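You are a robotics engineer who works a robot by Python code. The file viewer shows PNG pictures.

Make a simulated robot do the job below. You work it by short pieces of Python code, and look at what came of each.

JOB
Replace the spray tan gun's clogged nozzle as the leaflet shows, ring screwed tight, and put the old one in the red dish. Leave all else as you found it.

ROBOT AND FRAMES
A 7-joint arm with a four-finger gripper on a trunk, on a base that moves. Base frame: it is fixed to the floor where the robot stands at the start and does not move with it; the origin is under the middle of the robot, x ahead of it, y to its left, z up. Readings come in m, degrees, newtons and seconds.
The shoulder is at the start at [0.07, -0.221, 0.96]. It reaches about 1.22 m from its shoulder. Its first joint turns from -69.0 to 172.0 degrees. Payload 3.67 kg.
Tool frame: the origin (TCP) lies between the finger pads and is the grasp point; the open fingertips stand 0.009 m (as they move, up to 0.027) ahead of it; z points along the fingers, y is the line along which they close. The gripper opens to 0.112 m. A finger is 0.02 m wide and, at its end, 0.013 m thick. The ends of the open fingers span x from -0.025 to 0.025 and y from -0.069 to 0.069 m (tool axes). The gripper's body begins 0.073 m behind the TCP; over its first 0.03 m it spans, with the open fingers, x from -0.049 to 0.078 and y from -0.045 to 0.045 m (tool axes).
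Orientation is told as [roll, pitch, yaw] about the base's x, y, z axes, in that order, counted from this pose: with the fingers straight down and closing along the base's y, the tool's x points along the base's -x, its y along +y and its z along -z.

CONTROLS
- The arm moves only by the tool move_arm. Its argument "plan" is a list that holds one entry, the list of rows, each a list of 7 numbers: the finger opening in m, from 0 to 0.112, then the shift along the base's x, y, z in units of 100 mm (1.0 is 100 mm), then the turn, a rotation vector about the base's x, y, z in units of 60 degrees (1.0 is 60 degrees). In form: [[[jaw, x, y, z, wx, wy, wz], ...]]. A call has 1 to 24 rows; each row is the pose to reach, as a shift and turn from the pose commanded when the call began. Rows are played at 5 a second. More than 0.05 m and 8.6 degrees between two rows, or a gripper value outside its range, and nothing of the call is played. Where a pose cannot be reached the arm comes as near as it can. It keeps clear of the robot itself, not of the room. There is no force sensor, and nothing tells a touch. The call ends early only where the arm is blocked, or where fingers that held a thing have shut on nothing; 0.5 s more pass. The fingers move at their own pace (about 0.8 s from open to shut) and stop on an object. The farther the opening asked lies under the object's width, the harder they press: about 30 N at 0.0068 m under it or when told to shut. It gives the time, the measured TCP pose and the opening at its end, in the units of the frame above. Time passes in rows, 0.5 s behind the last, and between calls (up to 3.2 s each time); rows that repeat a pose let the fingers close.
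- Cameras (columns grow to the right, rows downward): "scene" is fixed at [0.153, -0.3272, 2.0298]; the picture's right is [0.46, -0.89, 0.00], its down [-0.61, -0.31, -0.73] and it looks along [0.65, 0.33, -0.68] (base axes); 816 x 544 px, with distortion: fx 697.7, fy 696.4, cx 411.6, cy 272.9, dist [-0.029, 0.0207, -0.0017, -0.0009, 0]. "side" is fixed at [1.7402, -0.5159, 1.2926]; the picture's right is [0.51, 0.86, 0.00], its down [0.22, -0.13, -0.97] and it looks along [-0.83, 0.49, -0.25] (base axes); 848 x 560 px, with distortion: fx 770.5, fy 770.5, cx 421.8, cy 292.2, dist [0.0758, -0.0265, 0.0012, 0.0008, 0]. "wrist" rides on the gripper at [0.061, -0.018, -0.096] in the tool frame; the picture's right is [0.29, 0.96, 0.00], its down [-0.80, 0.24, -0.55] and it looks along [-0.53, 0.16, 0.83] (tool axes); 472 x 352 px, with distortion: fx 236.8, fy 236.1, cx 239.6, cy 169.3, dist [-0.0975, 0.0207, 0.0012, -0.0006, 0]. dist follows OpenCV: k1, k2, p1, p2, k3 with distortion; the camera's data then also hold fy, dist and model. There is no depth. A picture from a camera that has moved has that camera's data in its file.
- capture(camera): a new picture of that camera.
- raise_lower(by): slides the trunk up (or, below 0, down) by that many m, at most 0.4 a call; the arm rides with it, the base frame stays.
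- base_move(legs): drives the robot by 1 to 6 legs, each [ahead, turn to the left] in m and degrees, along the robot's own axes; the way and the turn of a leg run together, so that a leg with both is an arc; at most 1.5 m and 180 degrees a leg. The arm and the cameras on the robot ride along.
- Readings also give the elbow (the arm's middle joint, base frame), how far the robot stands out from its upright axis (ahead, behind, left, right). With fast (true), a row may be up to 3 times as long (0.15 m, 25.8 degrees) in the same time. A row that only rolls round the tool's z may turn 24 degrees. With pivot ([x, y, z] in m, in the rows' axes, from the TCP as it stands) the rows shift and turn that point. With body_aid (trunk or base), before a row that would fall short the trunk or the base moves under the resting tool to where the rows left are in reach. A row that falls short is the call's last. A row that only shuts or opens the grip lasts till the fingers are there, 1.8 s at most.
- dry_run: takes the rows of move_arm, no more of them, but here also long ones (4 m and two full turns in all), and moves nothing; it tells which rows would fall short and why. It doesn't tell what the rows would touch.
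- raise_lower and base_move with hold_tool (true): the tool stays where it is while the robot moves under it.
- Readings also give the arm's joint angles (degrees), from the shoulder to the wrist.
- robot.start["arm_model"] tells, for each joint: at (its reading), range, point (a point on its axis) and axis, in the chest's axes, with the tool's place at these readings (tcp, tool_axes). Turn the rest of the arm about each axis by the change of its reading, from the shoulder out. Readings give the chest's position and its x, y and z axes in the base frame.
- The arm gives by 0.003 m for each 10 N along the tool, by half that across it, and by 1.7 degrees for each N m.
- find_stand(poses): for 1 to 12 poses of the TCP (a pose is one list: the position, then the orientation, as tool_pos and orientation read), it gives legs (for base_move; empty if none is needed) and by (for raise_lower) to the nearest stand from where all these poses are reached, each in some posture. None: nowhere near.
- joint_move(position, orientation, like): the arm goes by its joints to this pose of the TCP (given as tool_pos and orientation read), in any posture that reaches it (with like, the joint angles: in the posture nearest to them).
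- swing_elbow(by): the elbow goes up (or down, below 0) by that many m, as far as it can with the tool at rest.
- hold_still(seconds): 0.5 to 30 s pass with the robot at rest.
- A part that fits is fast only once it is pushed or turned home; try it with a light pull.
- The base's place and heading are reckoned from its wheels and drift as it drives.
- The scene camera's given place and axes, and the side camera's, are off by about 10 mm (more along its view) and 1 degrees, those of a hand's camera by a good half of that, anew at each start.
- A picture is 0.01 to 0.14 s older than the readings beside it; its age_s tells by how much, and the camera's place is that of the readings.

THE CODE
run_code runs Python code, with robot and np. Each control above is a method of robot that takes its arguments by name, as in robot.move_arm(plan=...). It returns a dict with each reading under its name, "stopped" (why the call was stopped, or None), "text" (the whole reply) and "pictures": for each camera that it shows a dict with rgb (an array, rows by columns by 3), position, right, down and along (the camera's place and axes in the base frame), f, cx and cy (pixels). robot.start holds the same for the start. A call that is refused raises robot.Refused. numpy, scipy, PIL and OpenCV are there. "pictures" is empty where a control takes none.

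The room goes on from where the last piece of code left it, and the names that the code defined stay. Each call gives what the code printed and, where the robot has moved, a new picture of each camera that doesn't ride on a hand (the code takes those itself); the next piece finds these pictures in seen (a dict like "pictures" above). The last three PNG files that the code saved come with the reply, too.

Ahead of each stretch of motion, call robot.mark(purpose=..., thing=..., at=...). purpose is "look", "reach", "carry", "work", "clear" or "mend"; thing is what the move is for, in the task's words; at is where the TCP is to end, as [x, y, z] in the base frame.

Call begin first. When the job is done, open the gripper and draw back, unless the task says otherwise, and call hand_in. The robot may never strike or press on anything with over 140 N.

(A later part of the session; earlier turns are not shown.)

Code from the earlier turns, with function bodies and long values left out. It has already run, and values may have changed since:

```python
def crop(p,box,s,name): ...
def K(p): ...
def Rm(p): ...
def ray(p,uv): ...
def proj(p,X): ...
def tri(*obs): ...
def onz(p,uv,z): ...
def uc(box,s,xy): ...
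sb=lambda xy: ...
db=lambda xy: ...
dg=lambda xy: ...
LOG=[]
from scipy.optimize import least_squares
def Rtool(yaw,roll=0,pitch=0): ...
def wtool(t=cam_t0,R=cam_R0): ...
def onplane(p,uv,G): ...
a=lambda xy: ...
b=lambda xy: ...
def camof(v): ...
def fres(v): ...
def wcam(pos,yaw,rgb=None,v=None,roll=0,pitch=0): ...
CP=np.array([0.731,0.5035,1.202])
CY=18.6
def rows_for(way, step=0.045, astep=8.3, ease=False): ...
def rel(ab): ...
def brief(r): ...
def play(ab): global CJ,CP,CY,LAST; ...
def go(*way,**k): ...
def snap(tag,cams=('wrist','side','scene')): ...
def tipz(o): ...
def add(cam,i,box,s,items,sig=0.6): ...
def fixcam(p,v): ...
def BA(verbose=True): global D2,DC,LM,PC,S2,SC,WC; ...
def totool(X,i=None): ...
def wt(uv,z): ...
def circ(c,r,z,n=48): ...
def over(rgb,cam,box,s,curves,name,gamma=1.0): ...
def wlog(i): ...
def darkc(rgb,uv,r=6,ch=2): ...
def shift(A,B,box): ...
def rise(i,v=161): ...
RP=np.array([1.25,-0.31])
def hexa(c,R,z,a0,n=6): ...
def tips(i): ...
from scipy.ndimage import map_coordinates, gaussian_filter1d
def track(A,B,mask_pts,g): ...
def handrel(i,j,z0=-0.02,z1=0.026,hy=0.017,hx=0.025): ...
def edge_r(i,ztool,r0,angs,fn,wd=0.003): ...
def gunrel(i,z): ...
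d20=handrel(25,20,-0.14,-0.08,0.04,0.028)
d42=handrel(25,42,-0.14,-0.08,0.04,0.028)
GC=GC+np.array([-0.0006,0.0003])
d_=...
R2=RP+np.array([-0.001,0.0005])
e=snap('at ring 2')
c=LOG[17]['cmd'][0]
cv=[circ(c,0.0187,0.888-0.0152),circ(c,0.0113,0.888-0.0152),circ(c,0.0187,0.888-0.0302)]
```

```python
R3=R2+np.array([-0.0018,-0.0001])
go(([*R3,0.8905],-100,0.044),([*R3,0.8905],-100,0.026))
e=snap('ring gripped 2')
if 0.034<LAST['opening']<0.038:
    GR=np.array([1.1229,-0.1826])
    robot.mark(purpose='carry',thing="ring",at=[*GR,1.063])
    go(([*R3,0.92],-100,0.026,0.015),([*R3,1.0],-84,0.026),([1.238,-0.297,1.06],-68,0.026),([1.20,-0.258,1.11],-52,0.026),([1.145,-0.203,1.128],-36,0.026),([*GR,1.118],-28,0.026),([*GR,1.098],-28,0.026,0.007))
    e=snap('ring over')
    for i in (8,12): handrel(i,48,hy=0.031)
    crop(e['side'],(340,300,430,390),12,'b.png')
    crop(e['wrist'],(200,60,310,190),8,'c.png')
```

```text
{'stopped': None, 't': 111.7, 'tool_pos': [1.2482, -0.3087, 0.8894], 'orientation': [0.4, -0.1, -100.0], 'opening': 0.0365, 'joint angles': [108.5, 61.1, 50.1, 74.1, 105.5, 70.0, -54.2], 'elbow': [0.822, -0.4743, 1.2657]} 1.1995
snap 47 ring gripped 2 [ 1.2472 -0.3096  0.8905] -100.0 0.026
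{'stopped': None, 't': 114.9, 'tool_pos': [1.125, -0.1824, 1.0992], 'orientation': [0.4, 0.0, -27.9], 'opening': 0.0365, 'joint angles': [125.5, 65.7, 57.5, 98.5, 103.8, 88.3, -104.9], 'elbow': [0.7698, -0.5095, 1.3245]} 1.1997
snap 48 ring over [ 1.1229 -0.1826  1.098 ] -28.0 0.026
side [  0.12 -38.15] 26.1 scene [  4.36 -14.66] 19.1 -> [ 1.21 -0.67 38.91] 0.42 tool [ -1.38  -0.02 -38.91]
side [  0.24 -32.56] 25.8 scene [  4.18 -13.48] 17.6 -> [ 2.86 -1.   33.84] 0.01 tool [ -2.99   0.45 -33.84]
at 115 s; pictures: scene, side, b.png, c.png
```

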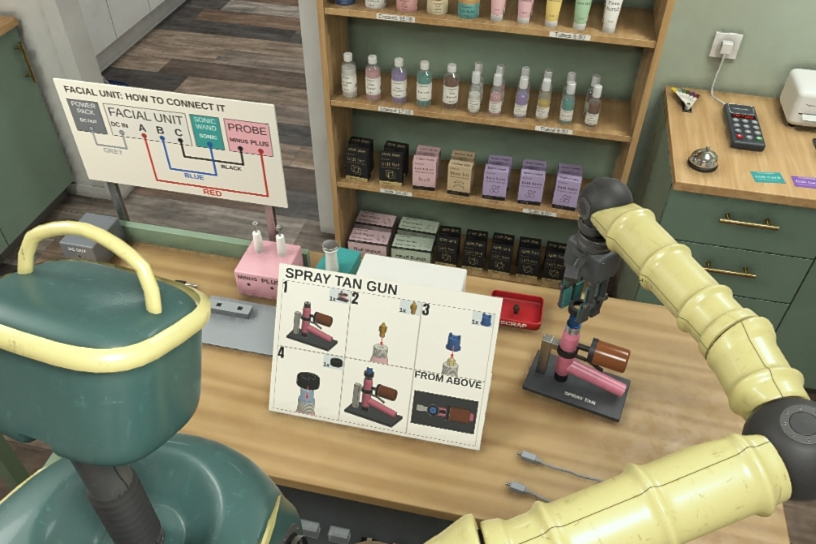

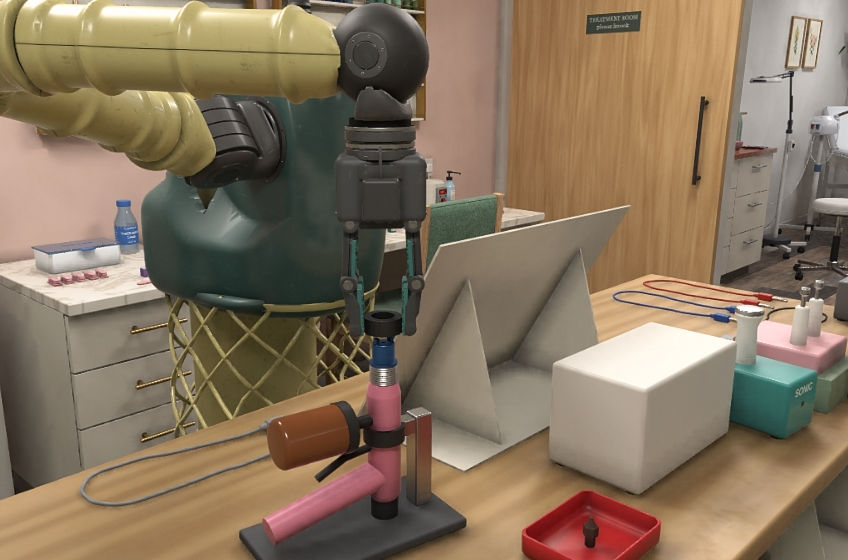

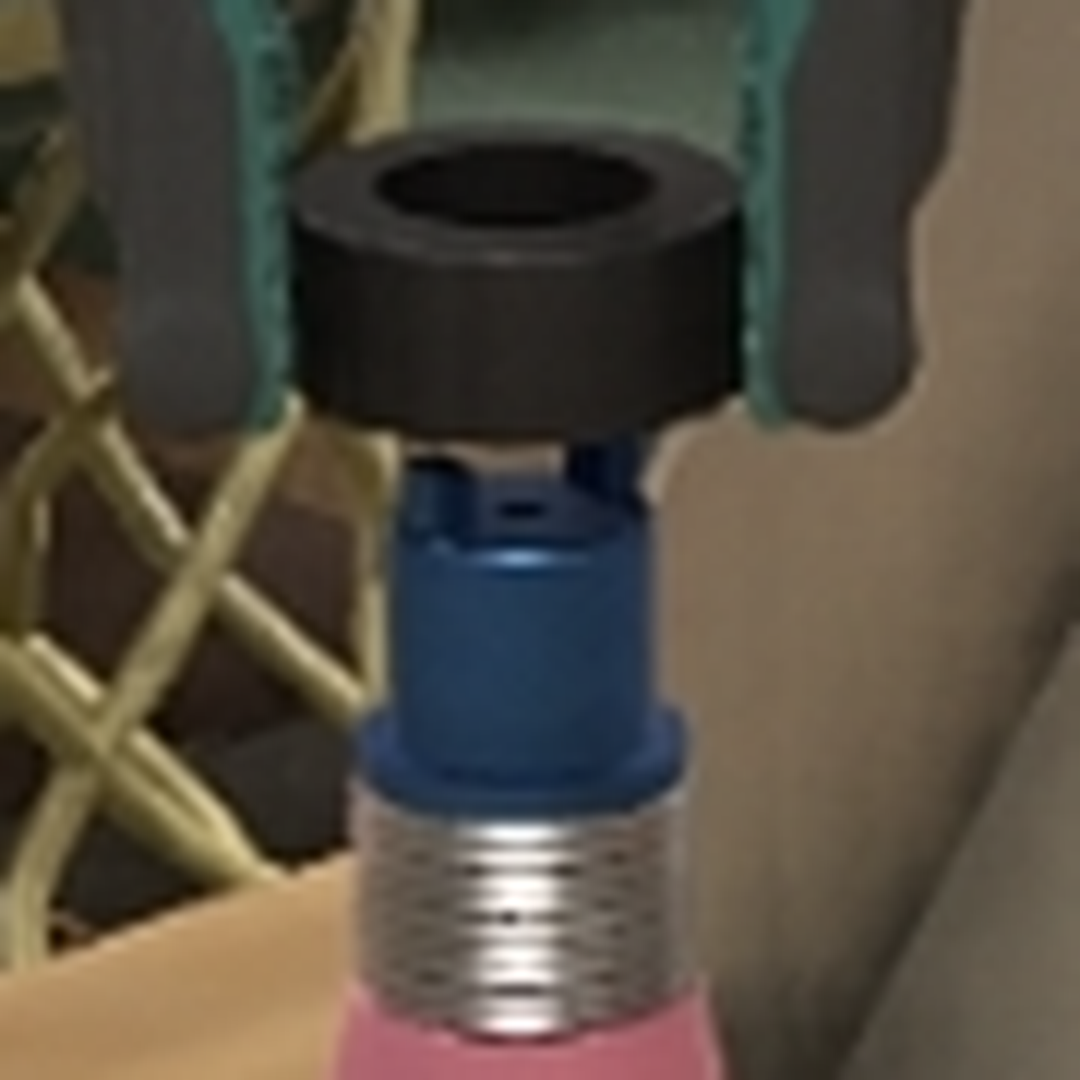

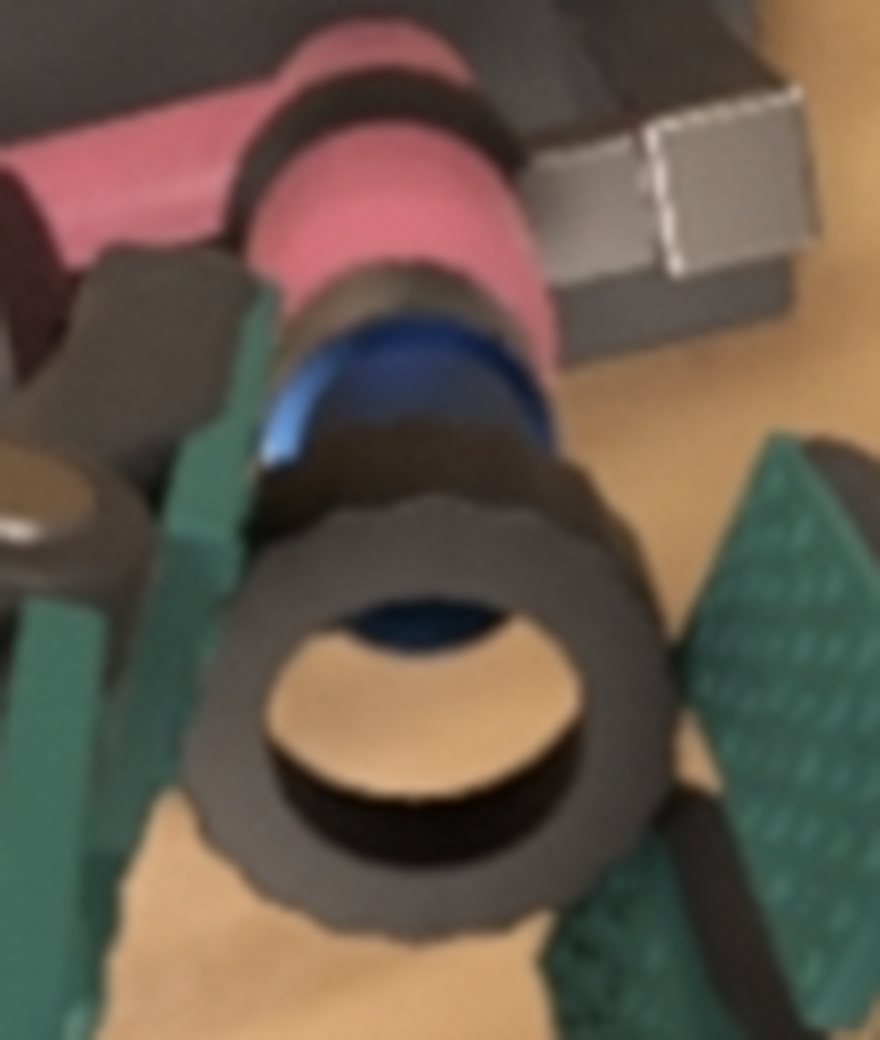

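```python
def edgepts(i,cam,c,r0,z,angs,fn,wd=0.0025,sign=0):
    im=fn(LOG[i]['wrist']['rgb'].astype(float)); out=[]
    for a_ in angs:
        rr=np.linspace(r0-wd,r0+wd,101); X=np.c_[c[0]+rr*np.cos(np.radians(a_)),c[1]+rr*np.sin(np.radians(a_)),np.full(101,z)]; u=proj(cam,X)
        v=map_coordinates(im,[u[:,1],u[:,0]],order=3); g_=gaussian_filter1d(v,4,order=1); out.append(u[np.argmax(np.abs(g_) if sign==0 else sign*g_)])
    return out
def fitc(cam,pts,side_uv,r=None,z0=1.05,extra=None):
    def f(x):
        Q=np.array([onz(cam,u,x[2]) for u in pts]); o=[(np.linalg.norm(Q[:,:2]-x[:2],axis=1)-x[3])*1000,proj(D2,x[:3])-side_uv]
        if r: o.append([(x[3]-r)*5000])
        if extra:
            Q=np.array([onz(cam,u,x[2]+extra[1]) for u in extra[0]]); o.append((np.linalg.norm(Q[:,:2]-x[:2],axis=1)-extra[2])*1000)
        return np.concatenate(o)
    s=least_squares(f,[1.123,-0.182,z0,0.011],x_scale=0.001); print(np.round(s.x*1000,2),s.fun.round(2)); return s.x
wc_=wlog(48); wq=lambda xy:uc((200,60),8,xy); sq=lambda xy:np.array(uc((340,300),12,xy))
ring=fitc(wc_,[wq(p) for p in [(265,725),(585,700),(430,600),(420,868)]],sq((517,184)),z0=1.083)
cap=fitc(wc_,[wq(p) for p in [(418,656),(360,640),(490,632)]],sq((521,509)),r=0.0108,extra=([wq(p) for p in [(410,313),(262,450),(553,445)]],-0.0212,0.0132))
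print('ring-cap tool',Rtool(CY).T@(ring-cap)[:3]*1000,(ring-cap)[:3]*1000)
gunrel(8,1.0594);gunrel(12,1.0638);gunrel(48,1.098)
```

```text
[1122.71 -183.03 1084.01   11.08] [ 0.16  0.38 -0.35 -0.19  0.21 -0.04]
[1120.27 -181.98 1055.37   10.77] [-0.06 -0.46 -0.24 -0.14  0.13 -0.15 -0.66  0.26  0.04]
ring-cap tool [ -2.6462   0.2124 -28.6451] [ 2.4362 -1.0548 28.6451]
8 1.0594 clamp [17.35 17.5  17.4  17.1  16.85] threadbot [13.35 14.1  14.8 ]
12 1.0638 clamp [17.45 17.5  17.5  17.35 17.25] threadbot [13.4  13.7  13.85]
48 1.098 clamp [18.9  18.95 19.15 19.05 18.65] threadbot [15.1 14.9 14.9]
at 115 s; pictures: none, as the robot has not moved
```

```python
GR=GR+np.array([-0.0017,0.0011])
go(([*GR,1.095],-28,0.026),([*GR,1.087],-28,0.026,0.003))
e=snap('ring over 2')
d_=handrel(48,49,hy=0.031); gunrel(49,1.098+d_[2])
crop(e['side'],(340,300,430,390),12,'b.png')
crop(e['wrist'],(200,60,310,190),8,'c.png')
```

```text
{'stopped': None, 't': 116.0, 'tool_pos': [1.1213, -0.1798, 1.086], 'orientation': [0.2, -0.1, -28.0], 'opening': 0.0365, 'joint angles': [124.9, 65.8, 57.1, 99.1, 103.4, 87.2, -104.4], 'elbow': [0.7707, -0.5134, 1.3222]} 1.1997
snap 49 ring over 2 [ 1.1212 -0.1815  1.087 ] -28.0 0.026
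side [ 1.24 10.47] 19.1 scene [-2.81  4.54] 8.2 -> [ -2.21   2.48 -11.41] 0.07 tool [ 3.11  1.15 11.41]
49 1.0866 clamp [17.55 16.95 16.5  15.85 15.25] threadbot [12.15 11.5  11.45]
at 116 s; pictures: scene, side, b.png, c.png
```

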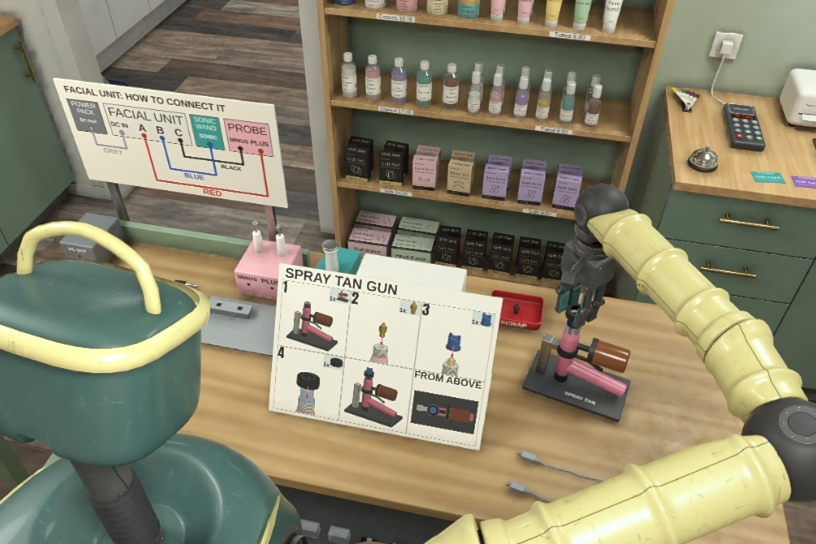

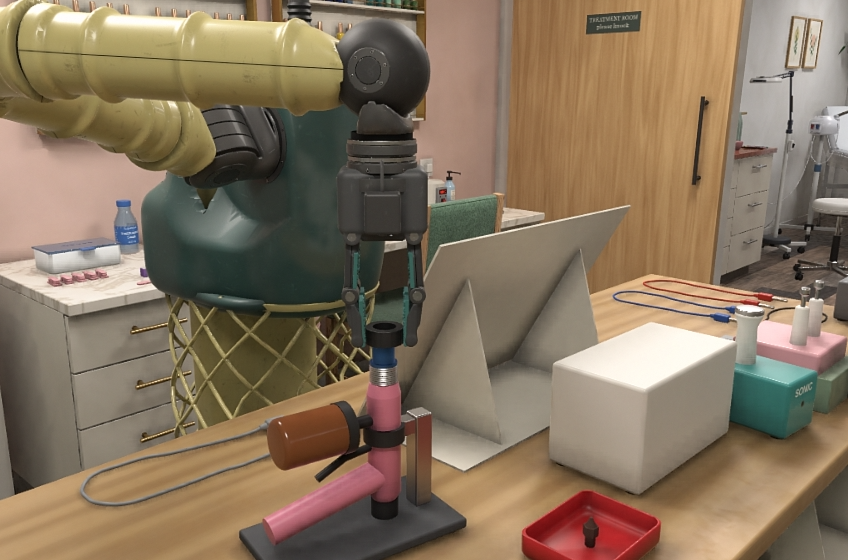

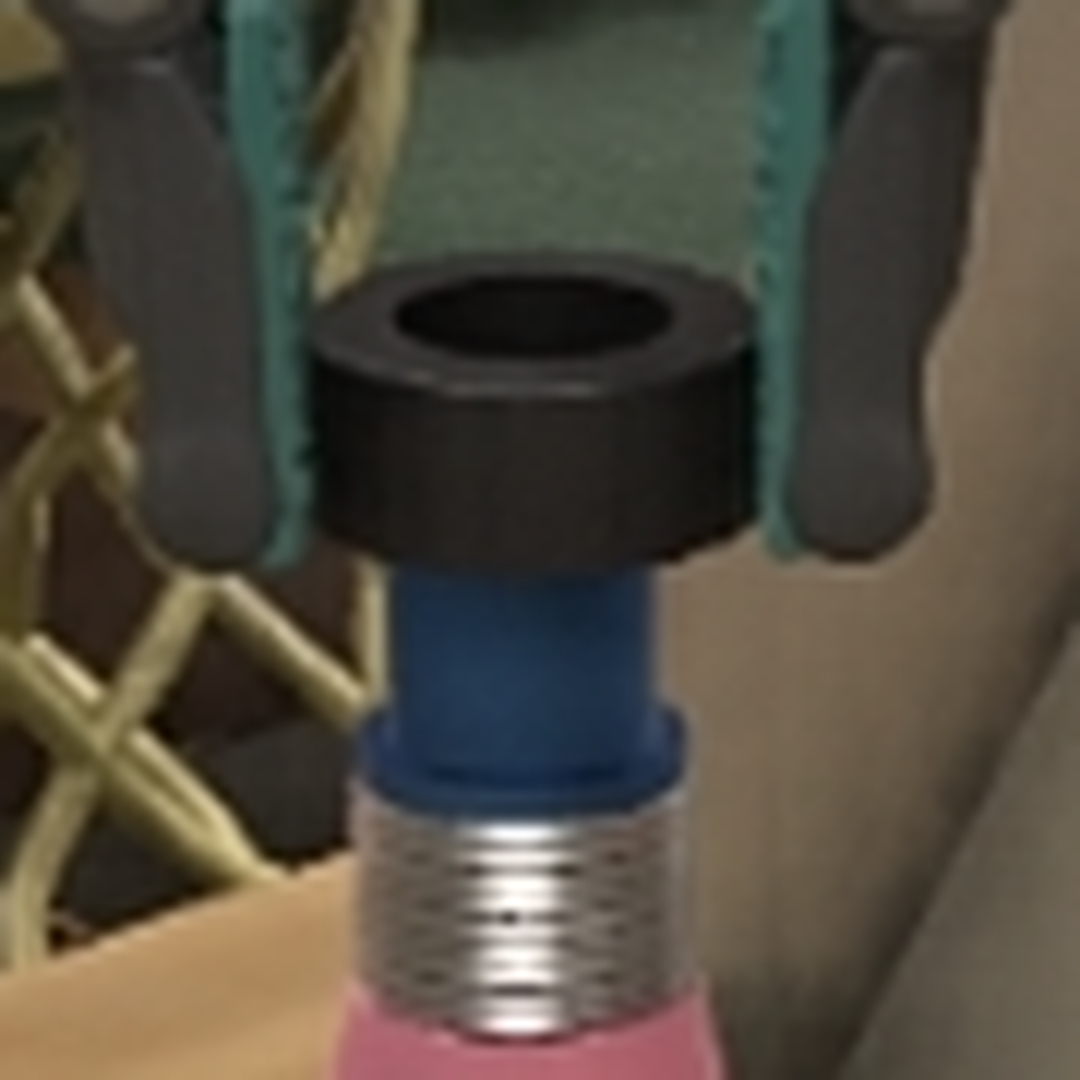

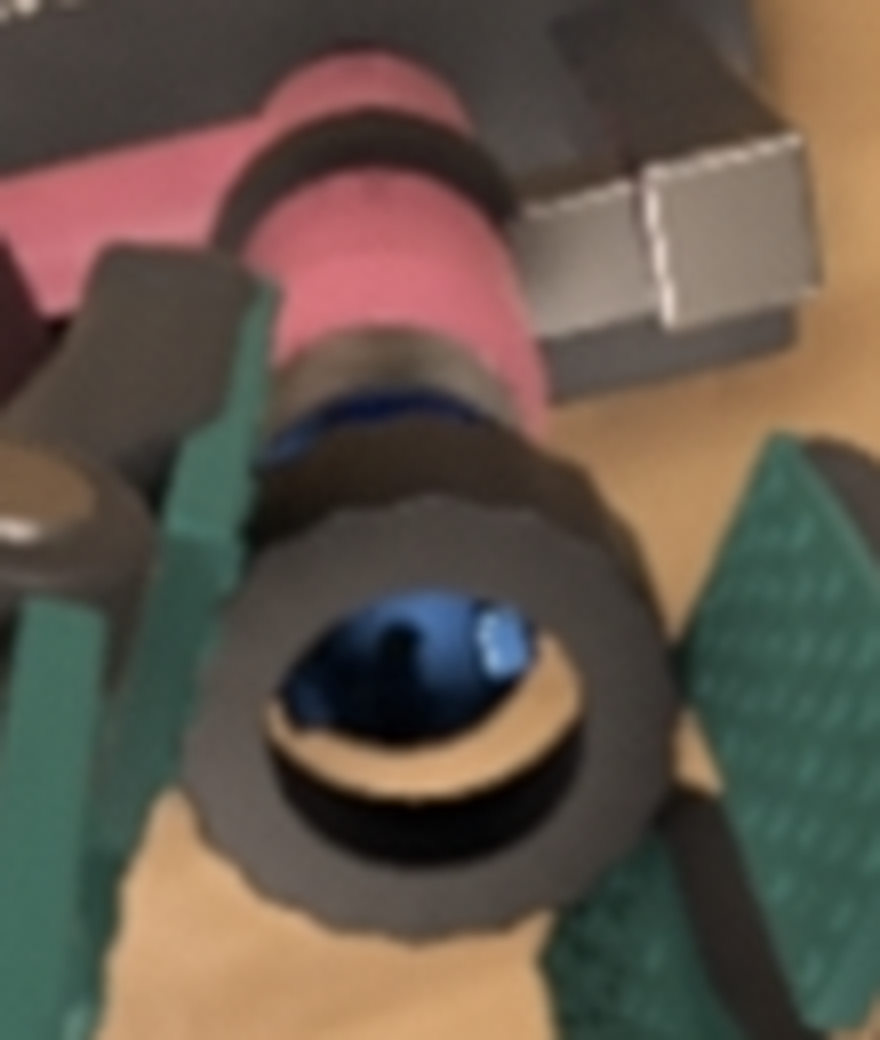

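```python
GR=GR+np.array([0.0002,-0.0010])
go(([*GR,1.0848],-28,0.026,0.0013))
e=snap('ring over 3')
d_=handrel(48,50,hy=0.031); handrel(49,50,hy=0.031); gunrel(50,1.098+d_[2])
crop(e['side'],(340,300,430,390),12,'b.png')
crop(e['wrist'],(200,60,310,190),8,'c.png')
```

```text
{'stopped': None, 't': 116.6, 'tool_pos': [1.1215, -0.1821, 1.0857], 'orientation': [0.3, -0.1, -28.0], 'opening': 0.0365, 'joint angles': [124.9, 66.0, 57.0, 99.2, 103.2, 87.1, -104.5], 'elbow': [0.7687, -0.5102, 1.3193]} 1.1997
snap 50 ring over 3 [ 1.1214 -0.1825  1.0848] -28.0 0.026
side [-0.91 12.66] 19.6 scene [-2.12  5.94] 12.2 -> [ -2.94   0.5  -13.53] 0.08 tool [ 2.83 -0.94 13.53]
side [-2.15  1.8 ] 9.0 scene [0.79 1.29] 9.5 -> [-0.75 -2.09 -1.73] 0.1 tool [-0.32 -2.2   1.73]
50 1.0845 clamp [16.5  16.4  16.45 16.35 16.45] threadbot [12.5  12.85 12.8 ]
at 117 s; pictures: scene, side, b.png, c.png
```

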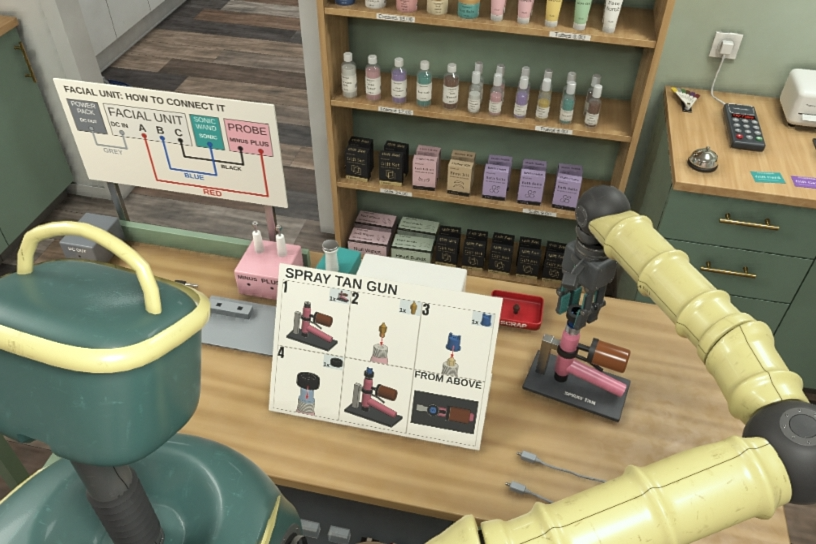

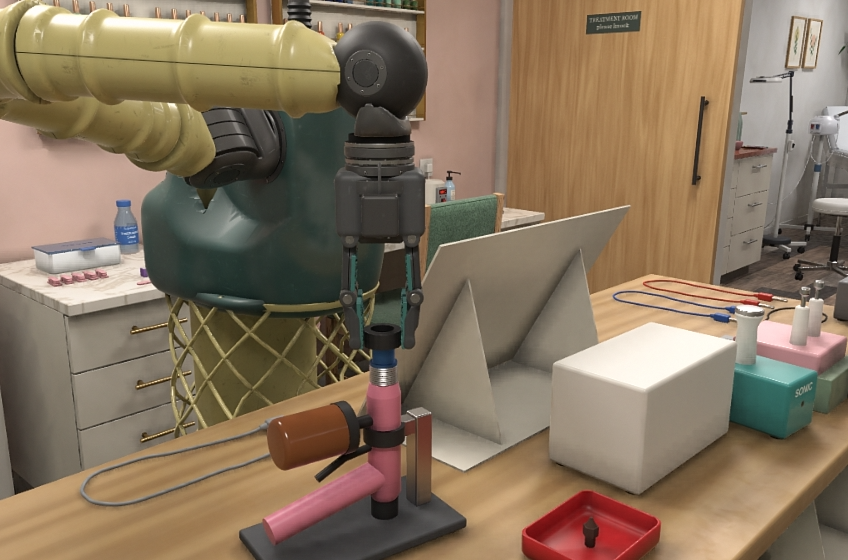

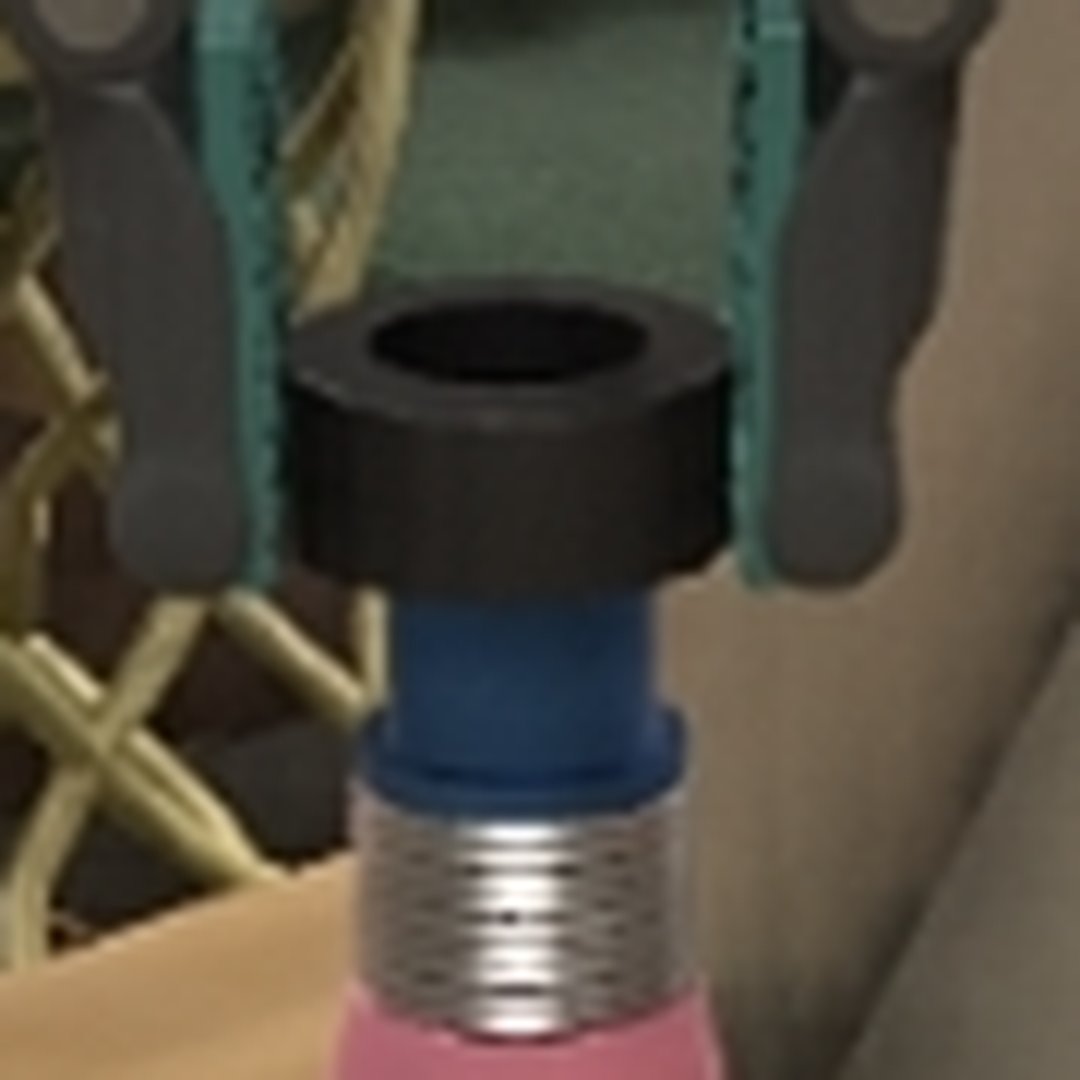

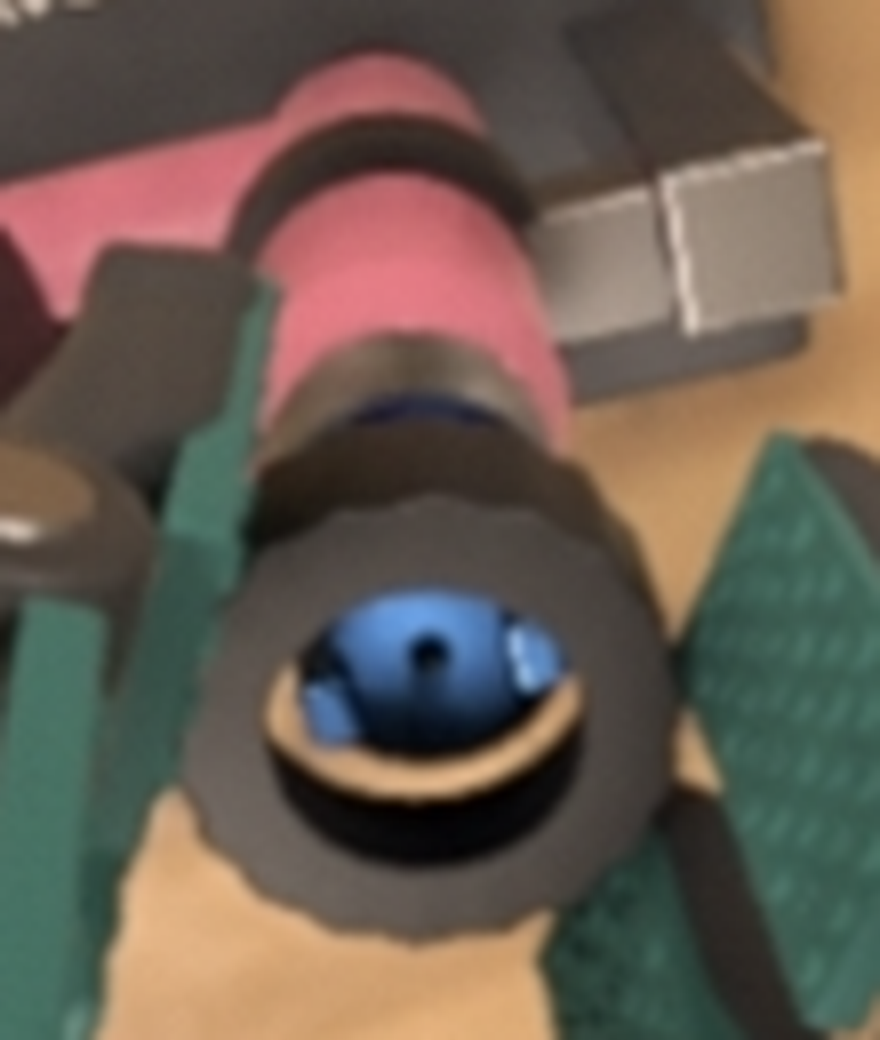

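```python
print(wt(wq((429,652)),1.0845-1.0561),wt(wq((429,652)),1.0855-1.0561))
GR=np.array([1.1219,-0.1821])
go(([*GR,1.0838],-28,0.026),([*GR,1.078],-28,0.026,0.0015))
e=snap('ring over 4')
d_=handrel(48,51,hy=0.031); handrel(50,51,hy=0.031); gunrel(51,1.098+d_[2])
crop(e['side'],(340,300,430,390),12,'b.png')
crop(e['wrist'],(200,60,310,190),8,'c.png')
```

```text
[-0.0002  0.0006  0.0284] [-0.0007  0.0008  0.0294]
{'stopped': None, 't': 117.8, 'tool_pos': [1.1232, -0.1815, 1.0789], 'orientation': [0.3, -0.1, -28.0], 'opening': 0.0365, 'joint angles': [124.4, 66.0, 56.8, 99.3, 103.0, 86.5, -104.5], 'elbow': [0.7718, -0.5127, 1.3185]} 1.1997
snap 51 ring over 4 [ 1.1219 -0.1821  1.078 ] -28.0 0.026
side [ 0.06 19.81] 21.0 scene [-2.66  8.08] 12.4 -> [ -1.62   0.75 -20.5 ] 0.01 tool [ 1.78 -0.1  20.5 ]
side [0.6  6.51] 14.6 scene [-0.61  2.12] 7.8 -> [ 0.69  0.17 -6.43] 0.04 tool [-0.52  0.48  6.43]
51 1.0775 clamp [17.5  17.5  17.2  17.05 16.75] threadbot [13.35 13.35 13.3 ]
at 118 s; pictures: scene, side, b.png, c.png
```

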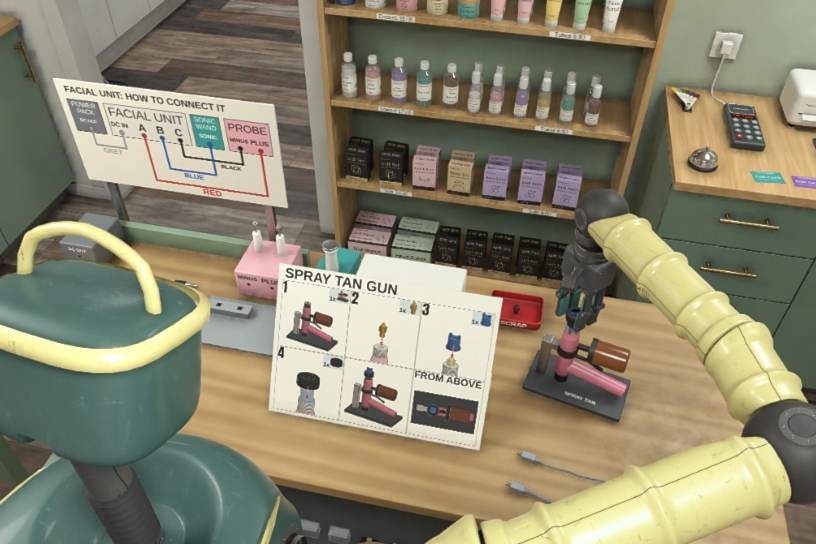

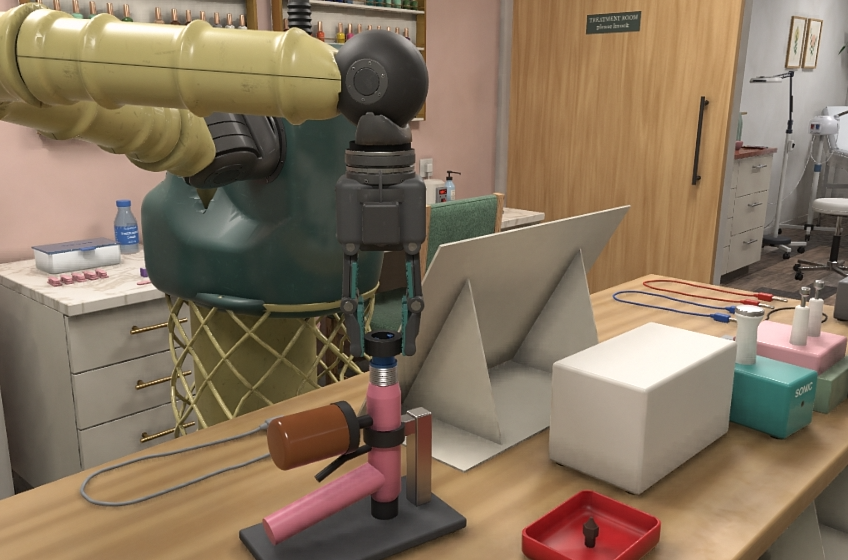

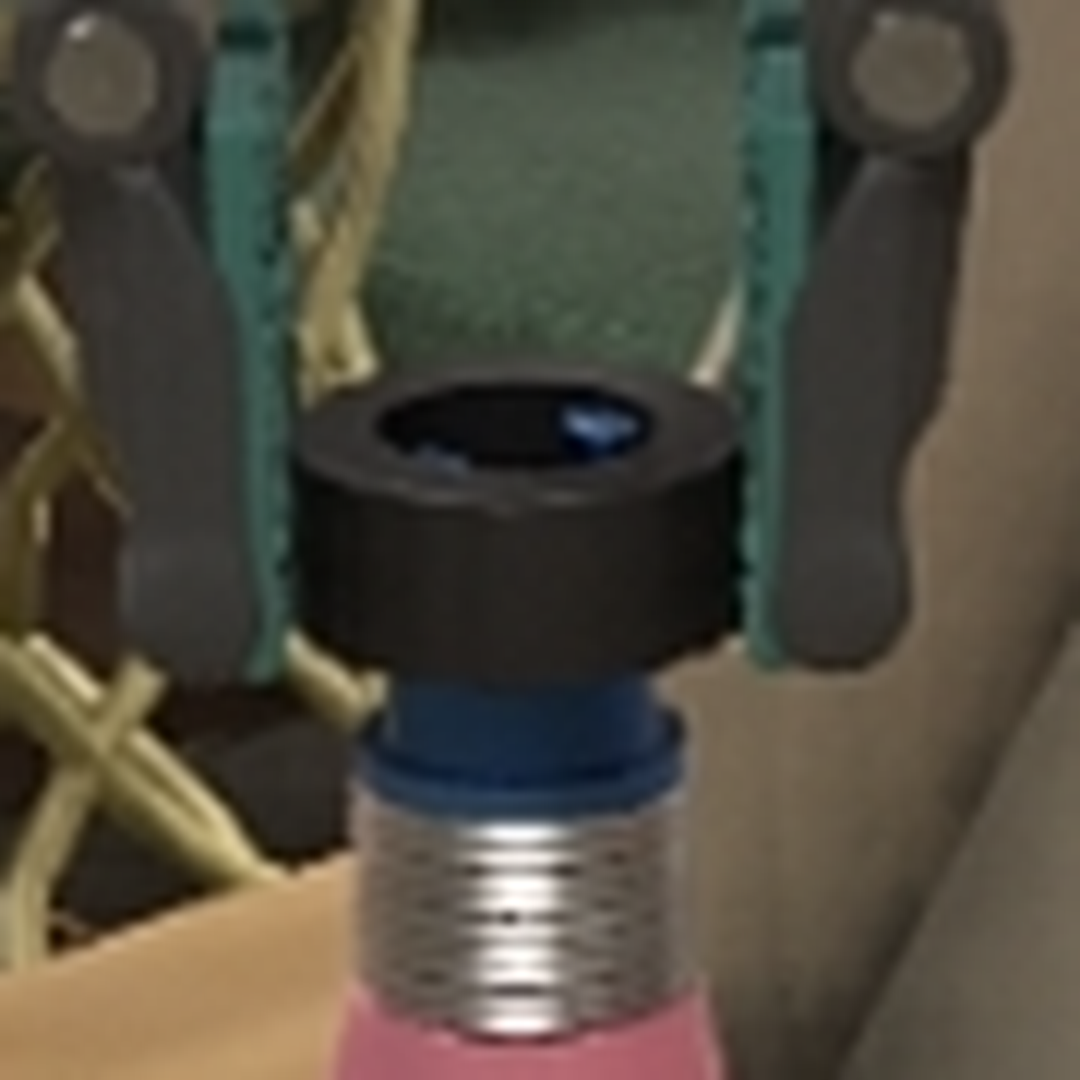

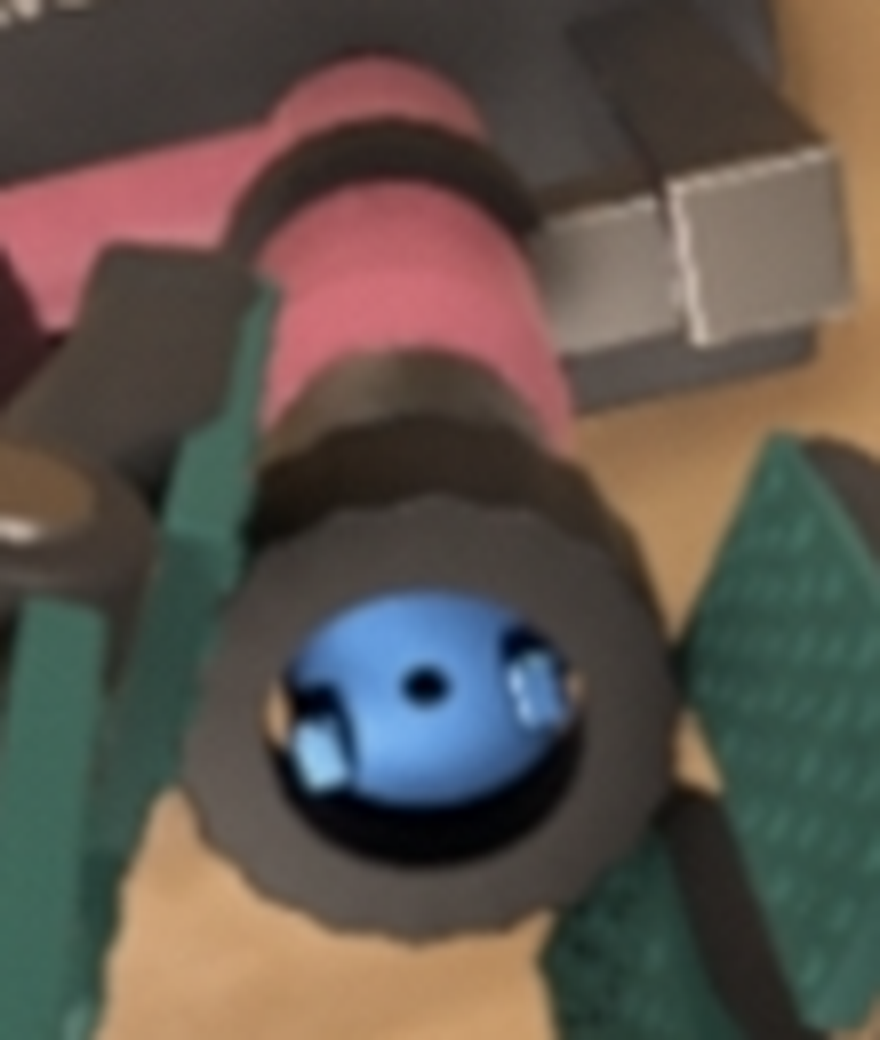

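```python
GR=np.array([1.1222,-0.1821])
go(([*GR,1.062],-28,0.026,0.002))
e=snap('ring on thread')
d_=handrel(12,52,hy=0.031); handrel(51,52,hy=0.031); rise(52,157)
crop(e['side'],(330,320,450,440),9,'b.png')
crop(e['wrist'],(160,30,370,240),5,'c.png')
```

```text
{'stopped': None, 't': 119.8, 'tool_pos': [1.1229, -0.1812, 1.0632], 'orientation': [0.2, -0.1, -28.0], 'opening': 0.0365, 'joint angles': [123.6, 66.0, 56.3, 99.5, 102.5, 85.3, -104.4], 'elbow': [0.772, -0.5081, 1.321]} 1.2001
snap 52 ring on thread [ 1.1222 -0.1821  1.062 ] -28.0 0.026
side [-0.02 -0.35] 4.2 scene [-0.   -0.13] 2.5 -> [-0.09 -0.02  0.36] 0.02 tool [ 0.07 -0.06 -0.36]
side [ 0.3  14.26] 20.1 scene [-1.32  4.91] 12.9 -> [  0.73  -0.   -14.24] 0.18 tool [-0.64  0.34 14.24]
52 [253.5087 158.3906] [-0.0001 -0.0002  0.0071] (array([-0.7076, -8.432 ]), 0.931)
at 120 s; pictures: scene, side, b.png, c.png
```

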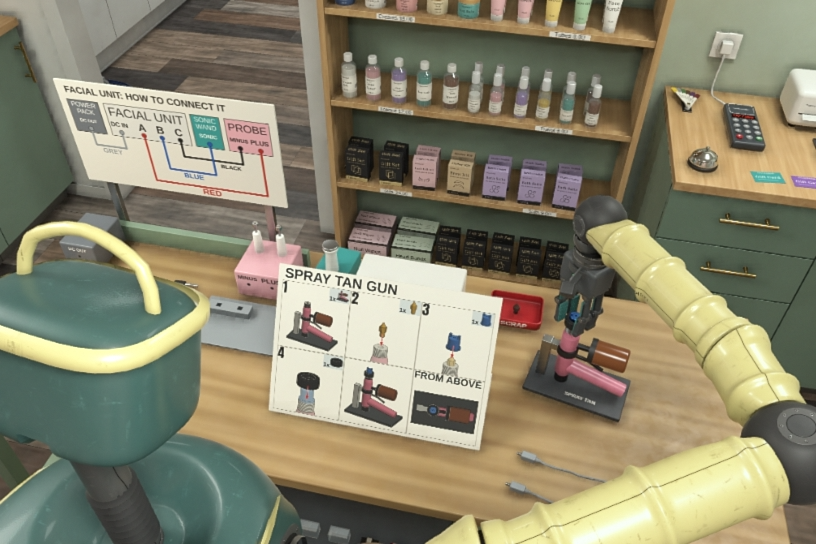

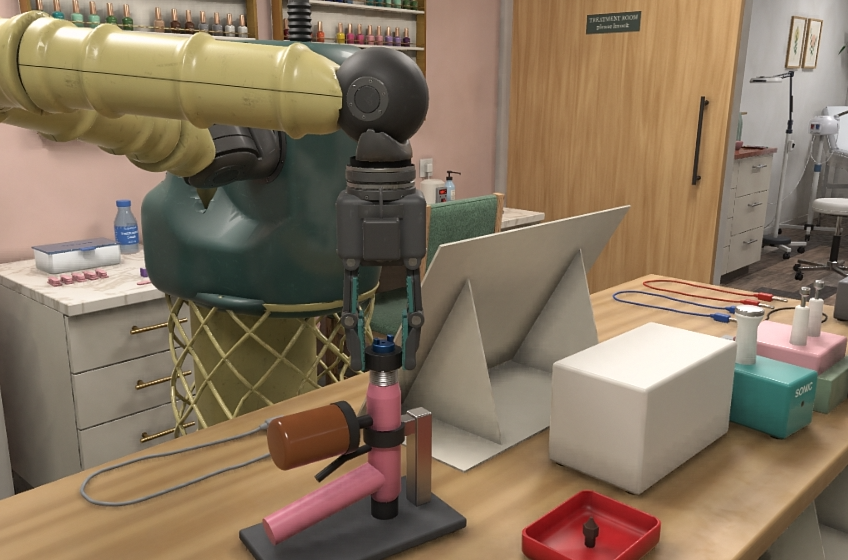

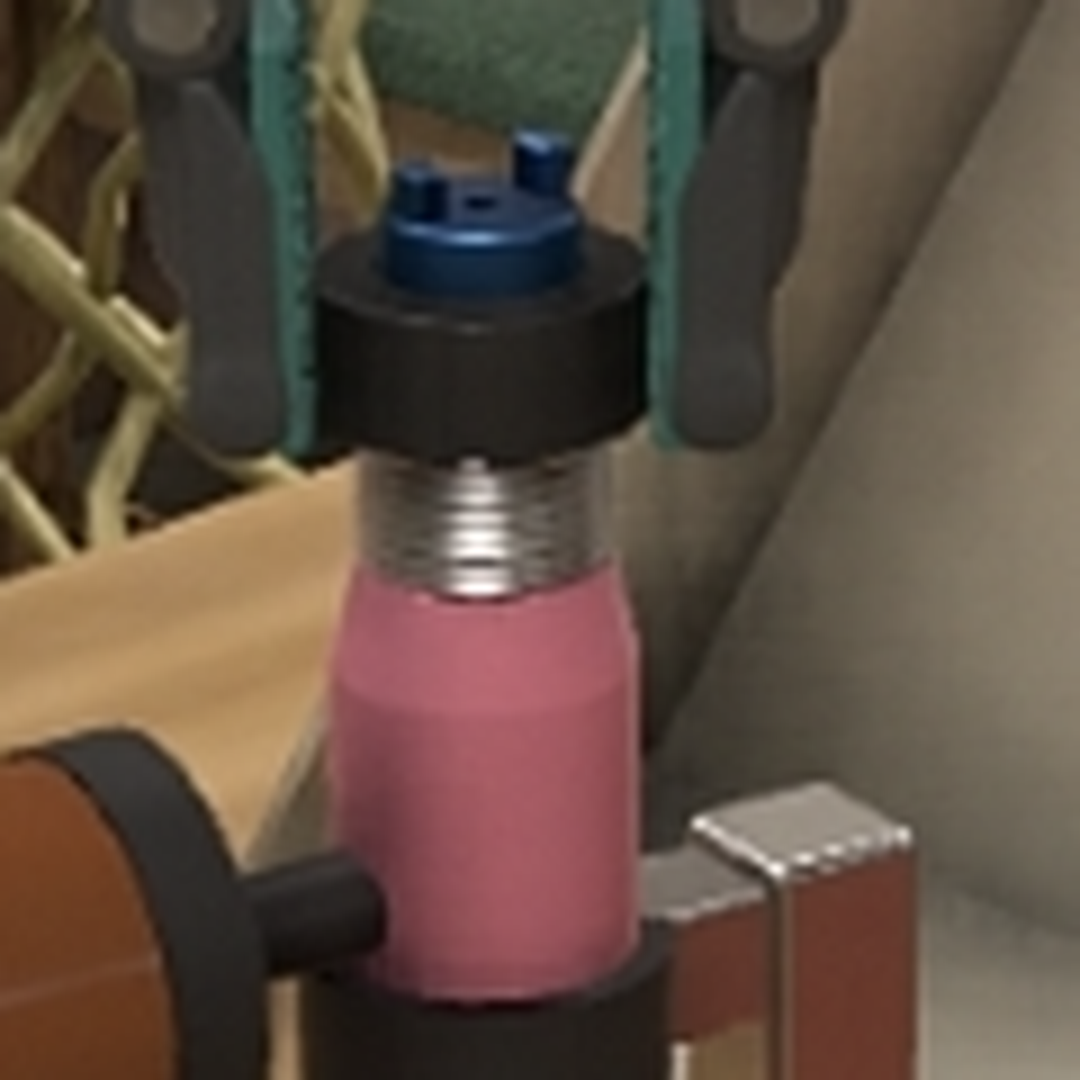

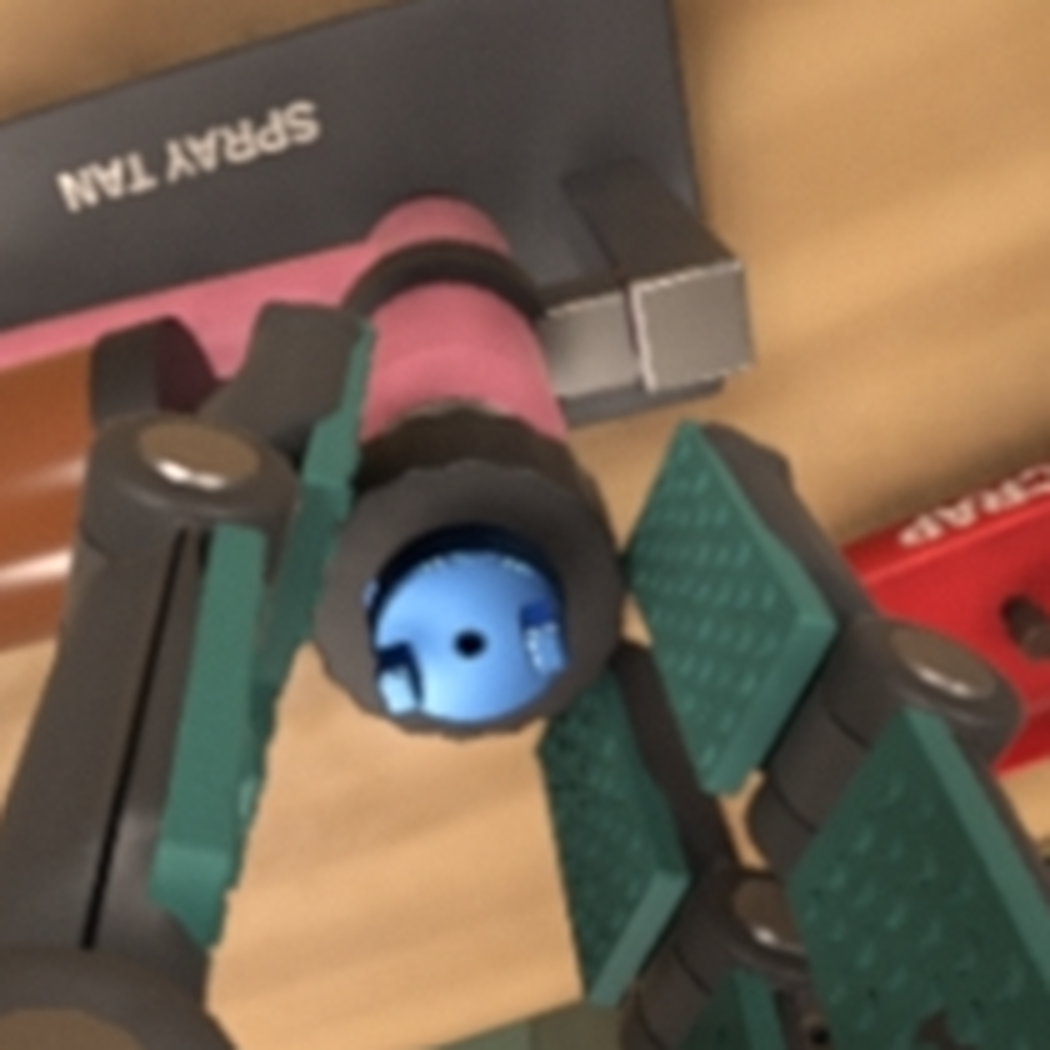

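```python
GR=np.array([1.1225,-0.1824])
robot.mark(purpose='work',thing="ring",at=[*GR,1.0603])
go(([*GR,1.0603],-295,0.026),astep=14)
e=snap('screw 267'); rise(53,159); handrel(14,53,hy=0.031)
crop(e['side'],(330,320,450,440),9,'b.png')
crop(e['wrist'],(160,30,370,240),5,'c.png')
```

```text
{'stopped': None, 't': 124.2, 'tool_pos': [1.1221, -0.1821, 1.0629], 'orientation': [0.2, 0.2, 64.9], 'opening': 0.0365, 'joint angles': [133.9, 61.7, 41.1, 99.2, 107.9, 79.2, 160.9], 'elbow': [0.7699, -0.4929, 1.3648]} 1.1997
snap 53 screw 267 [ 1.1225 -0.1824  1.0603] -295.0 0.026
53 [253.3176 159.2949] [-0.0002 -0.0004  0.0062] (array([ 0.8767, -6.6572]), 0.955)
side [0.61 1.27] 3.6 scene [-0.4   0.35] 4.2 -> [ 0.09  0.53 -1.36] 0.05 tool [-0.52  0.14  1.36]
at 124 s; pictures: scene, side, b.png, c.png
```

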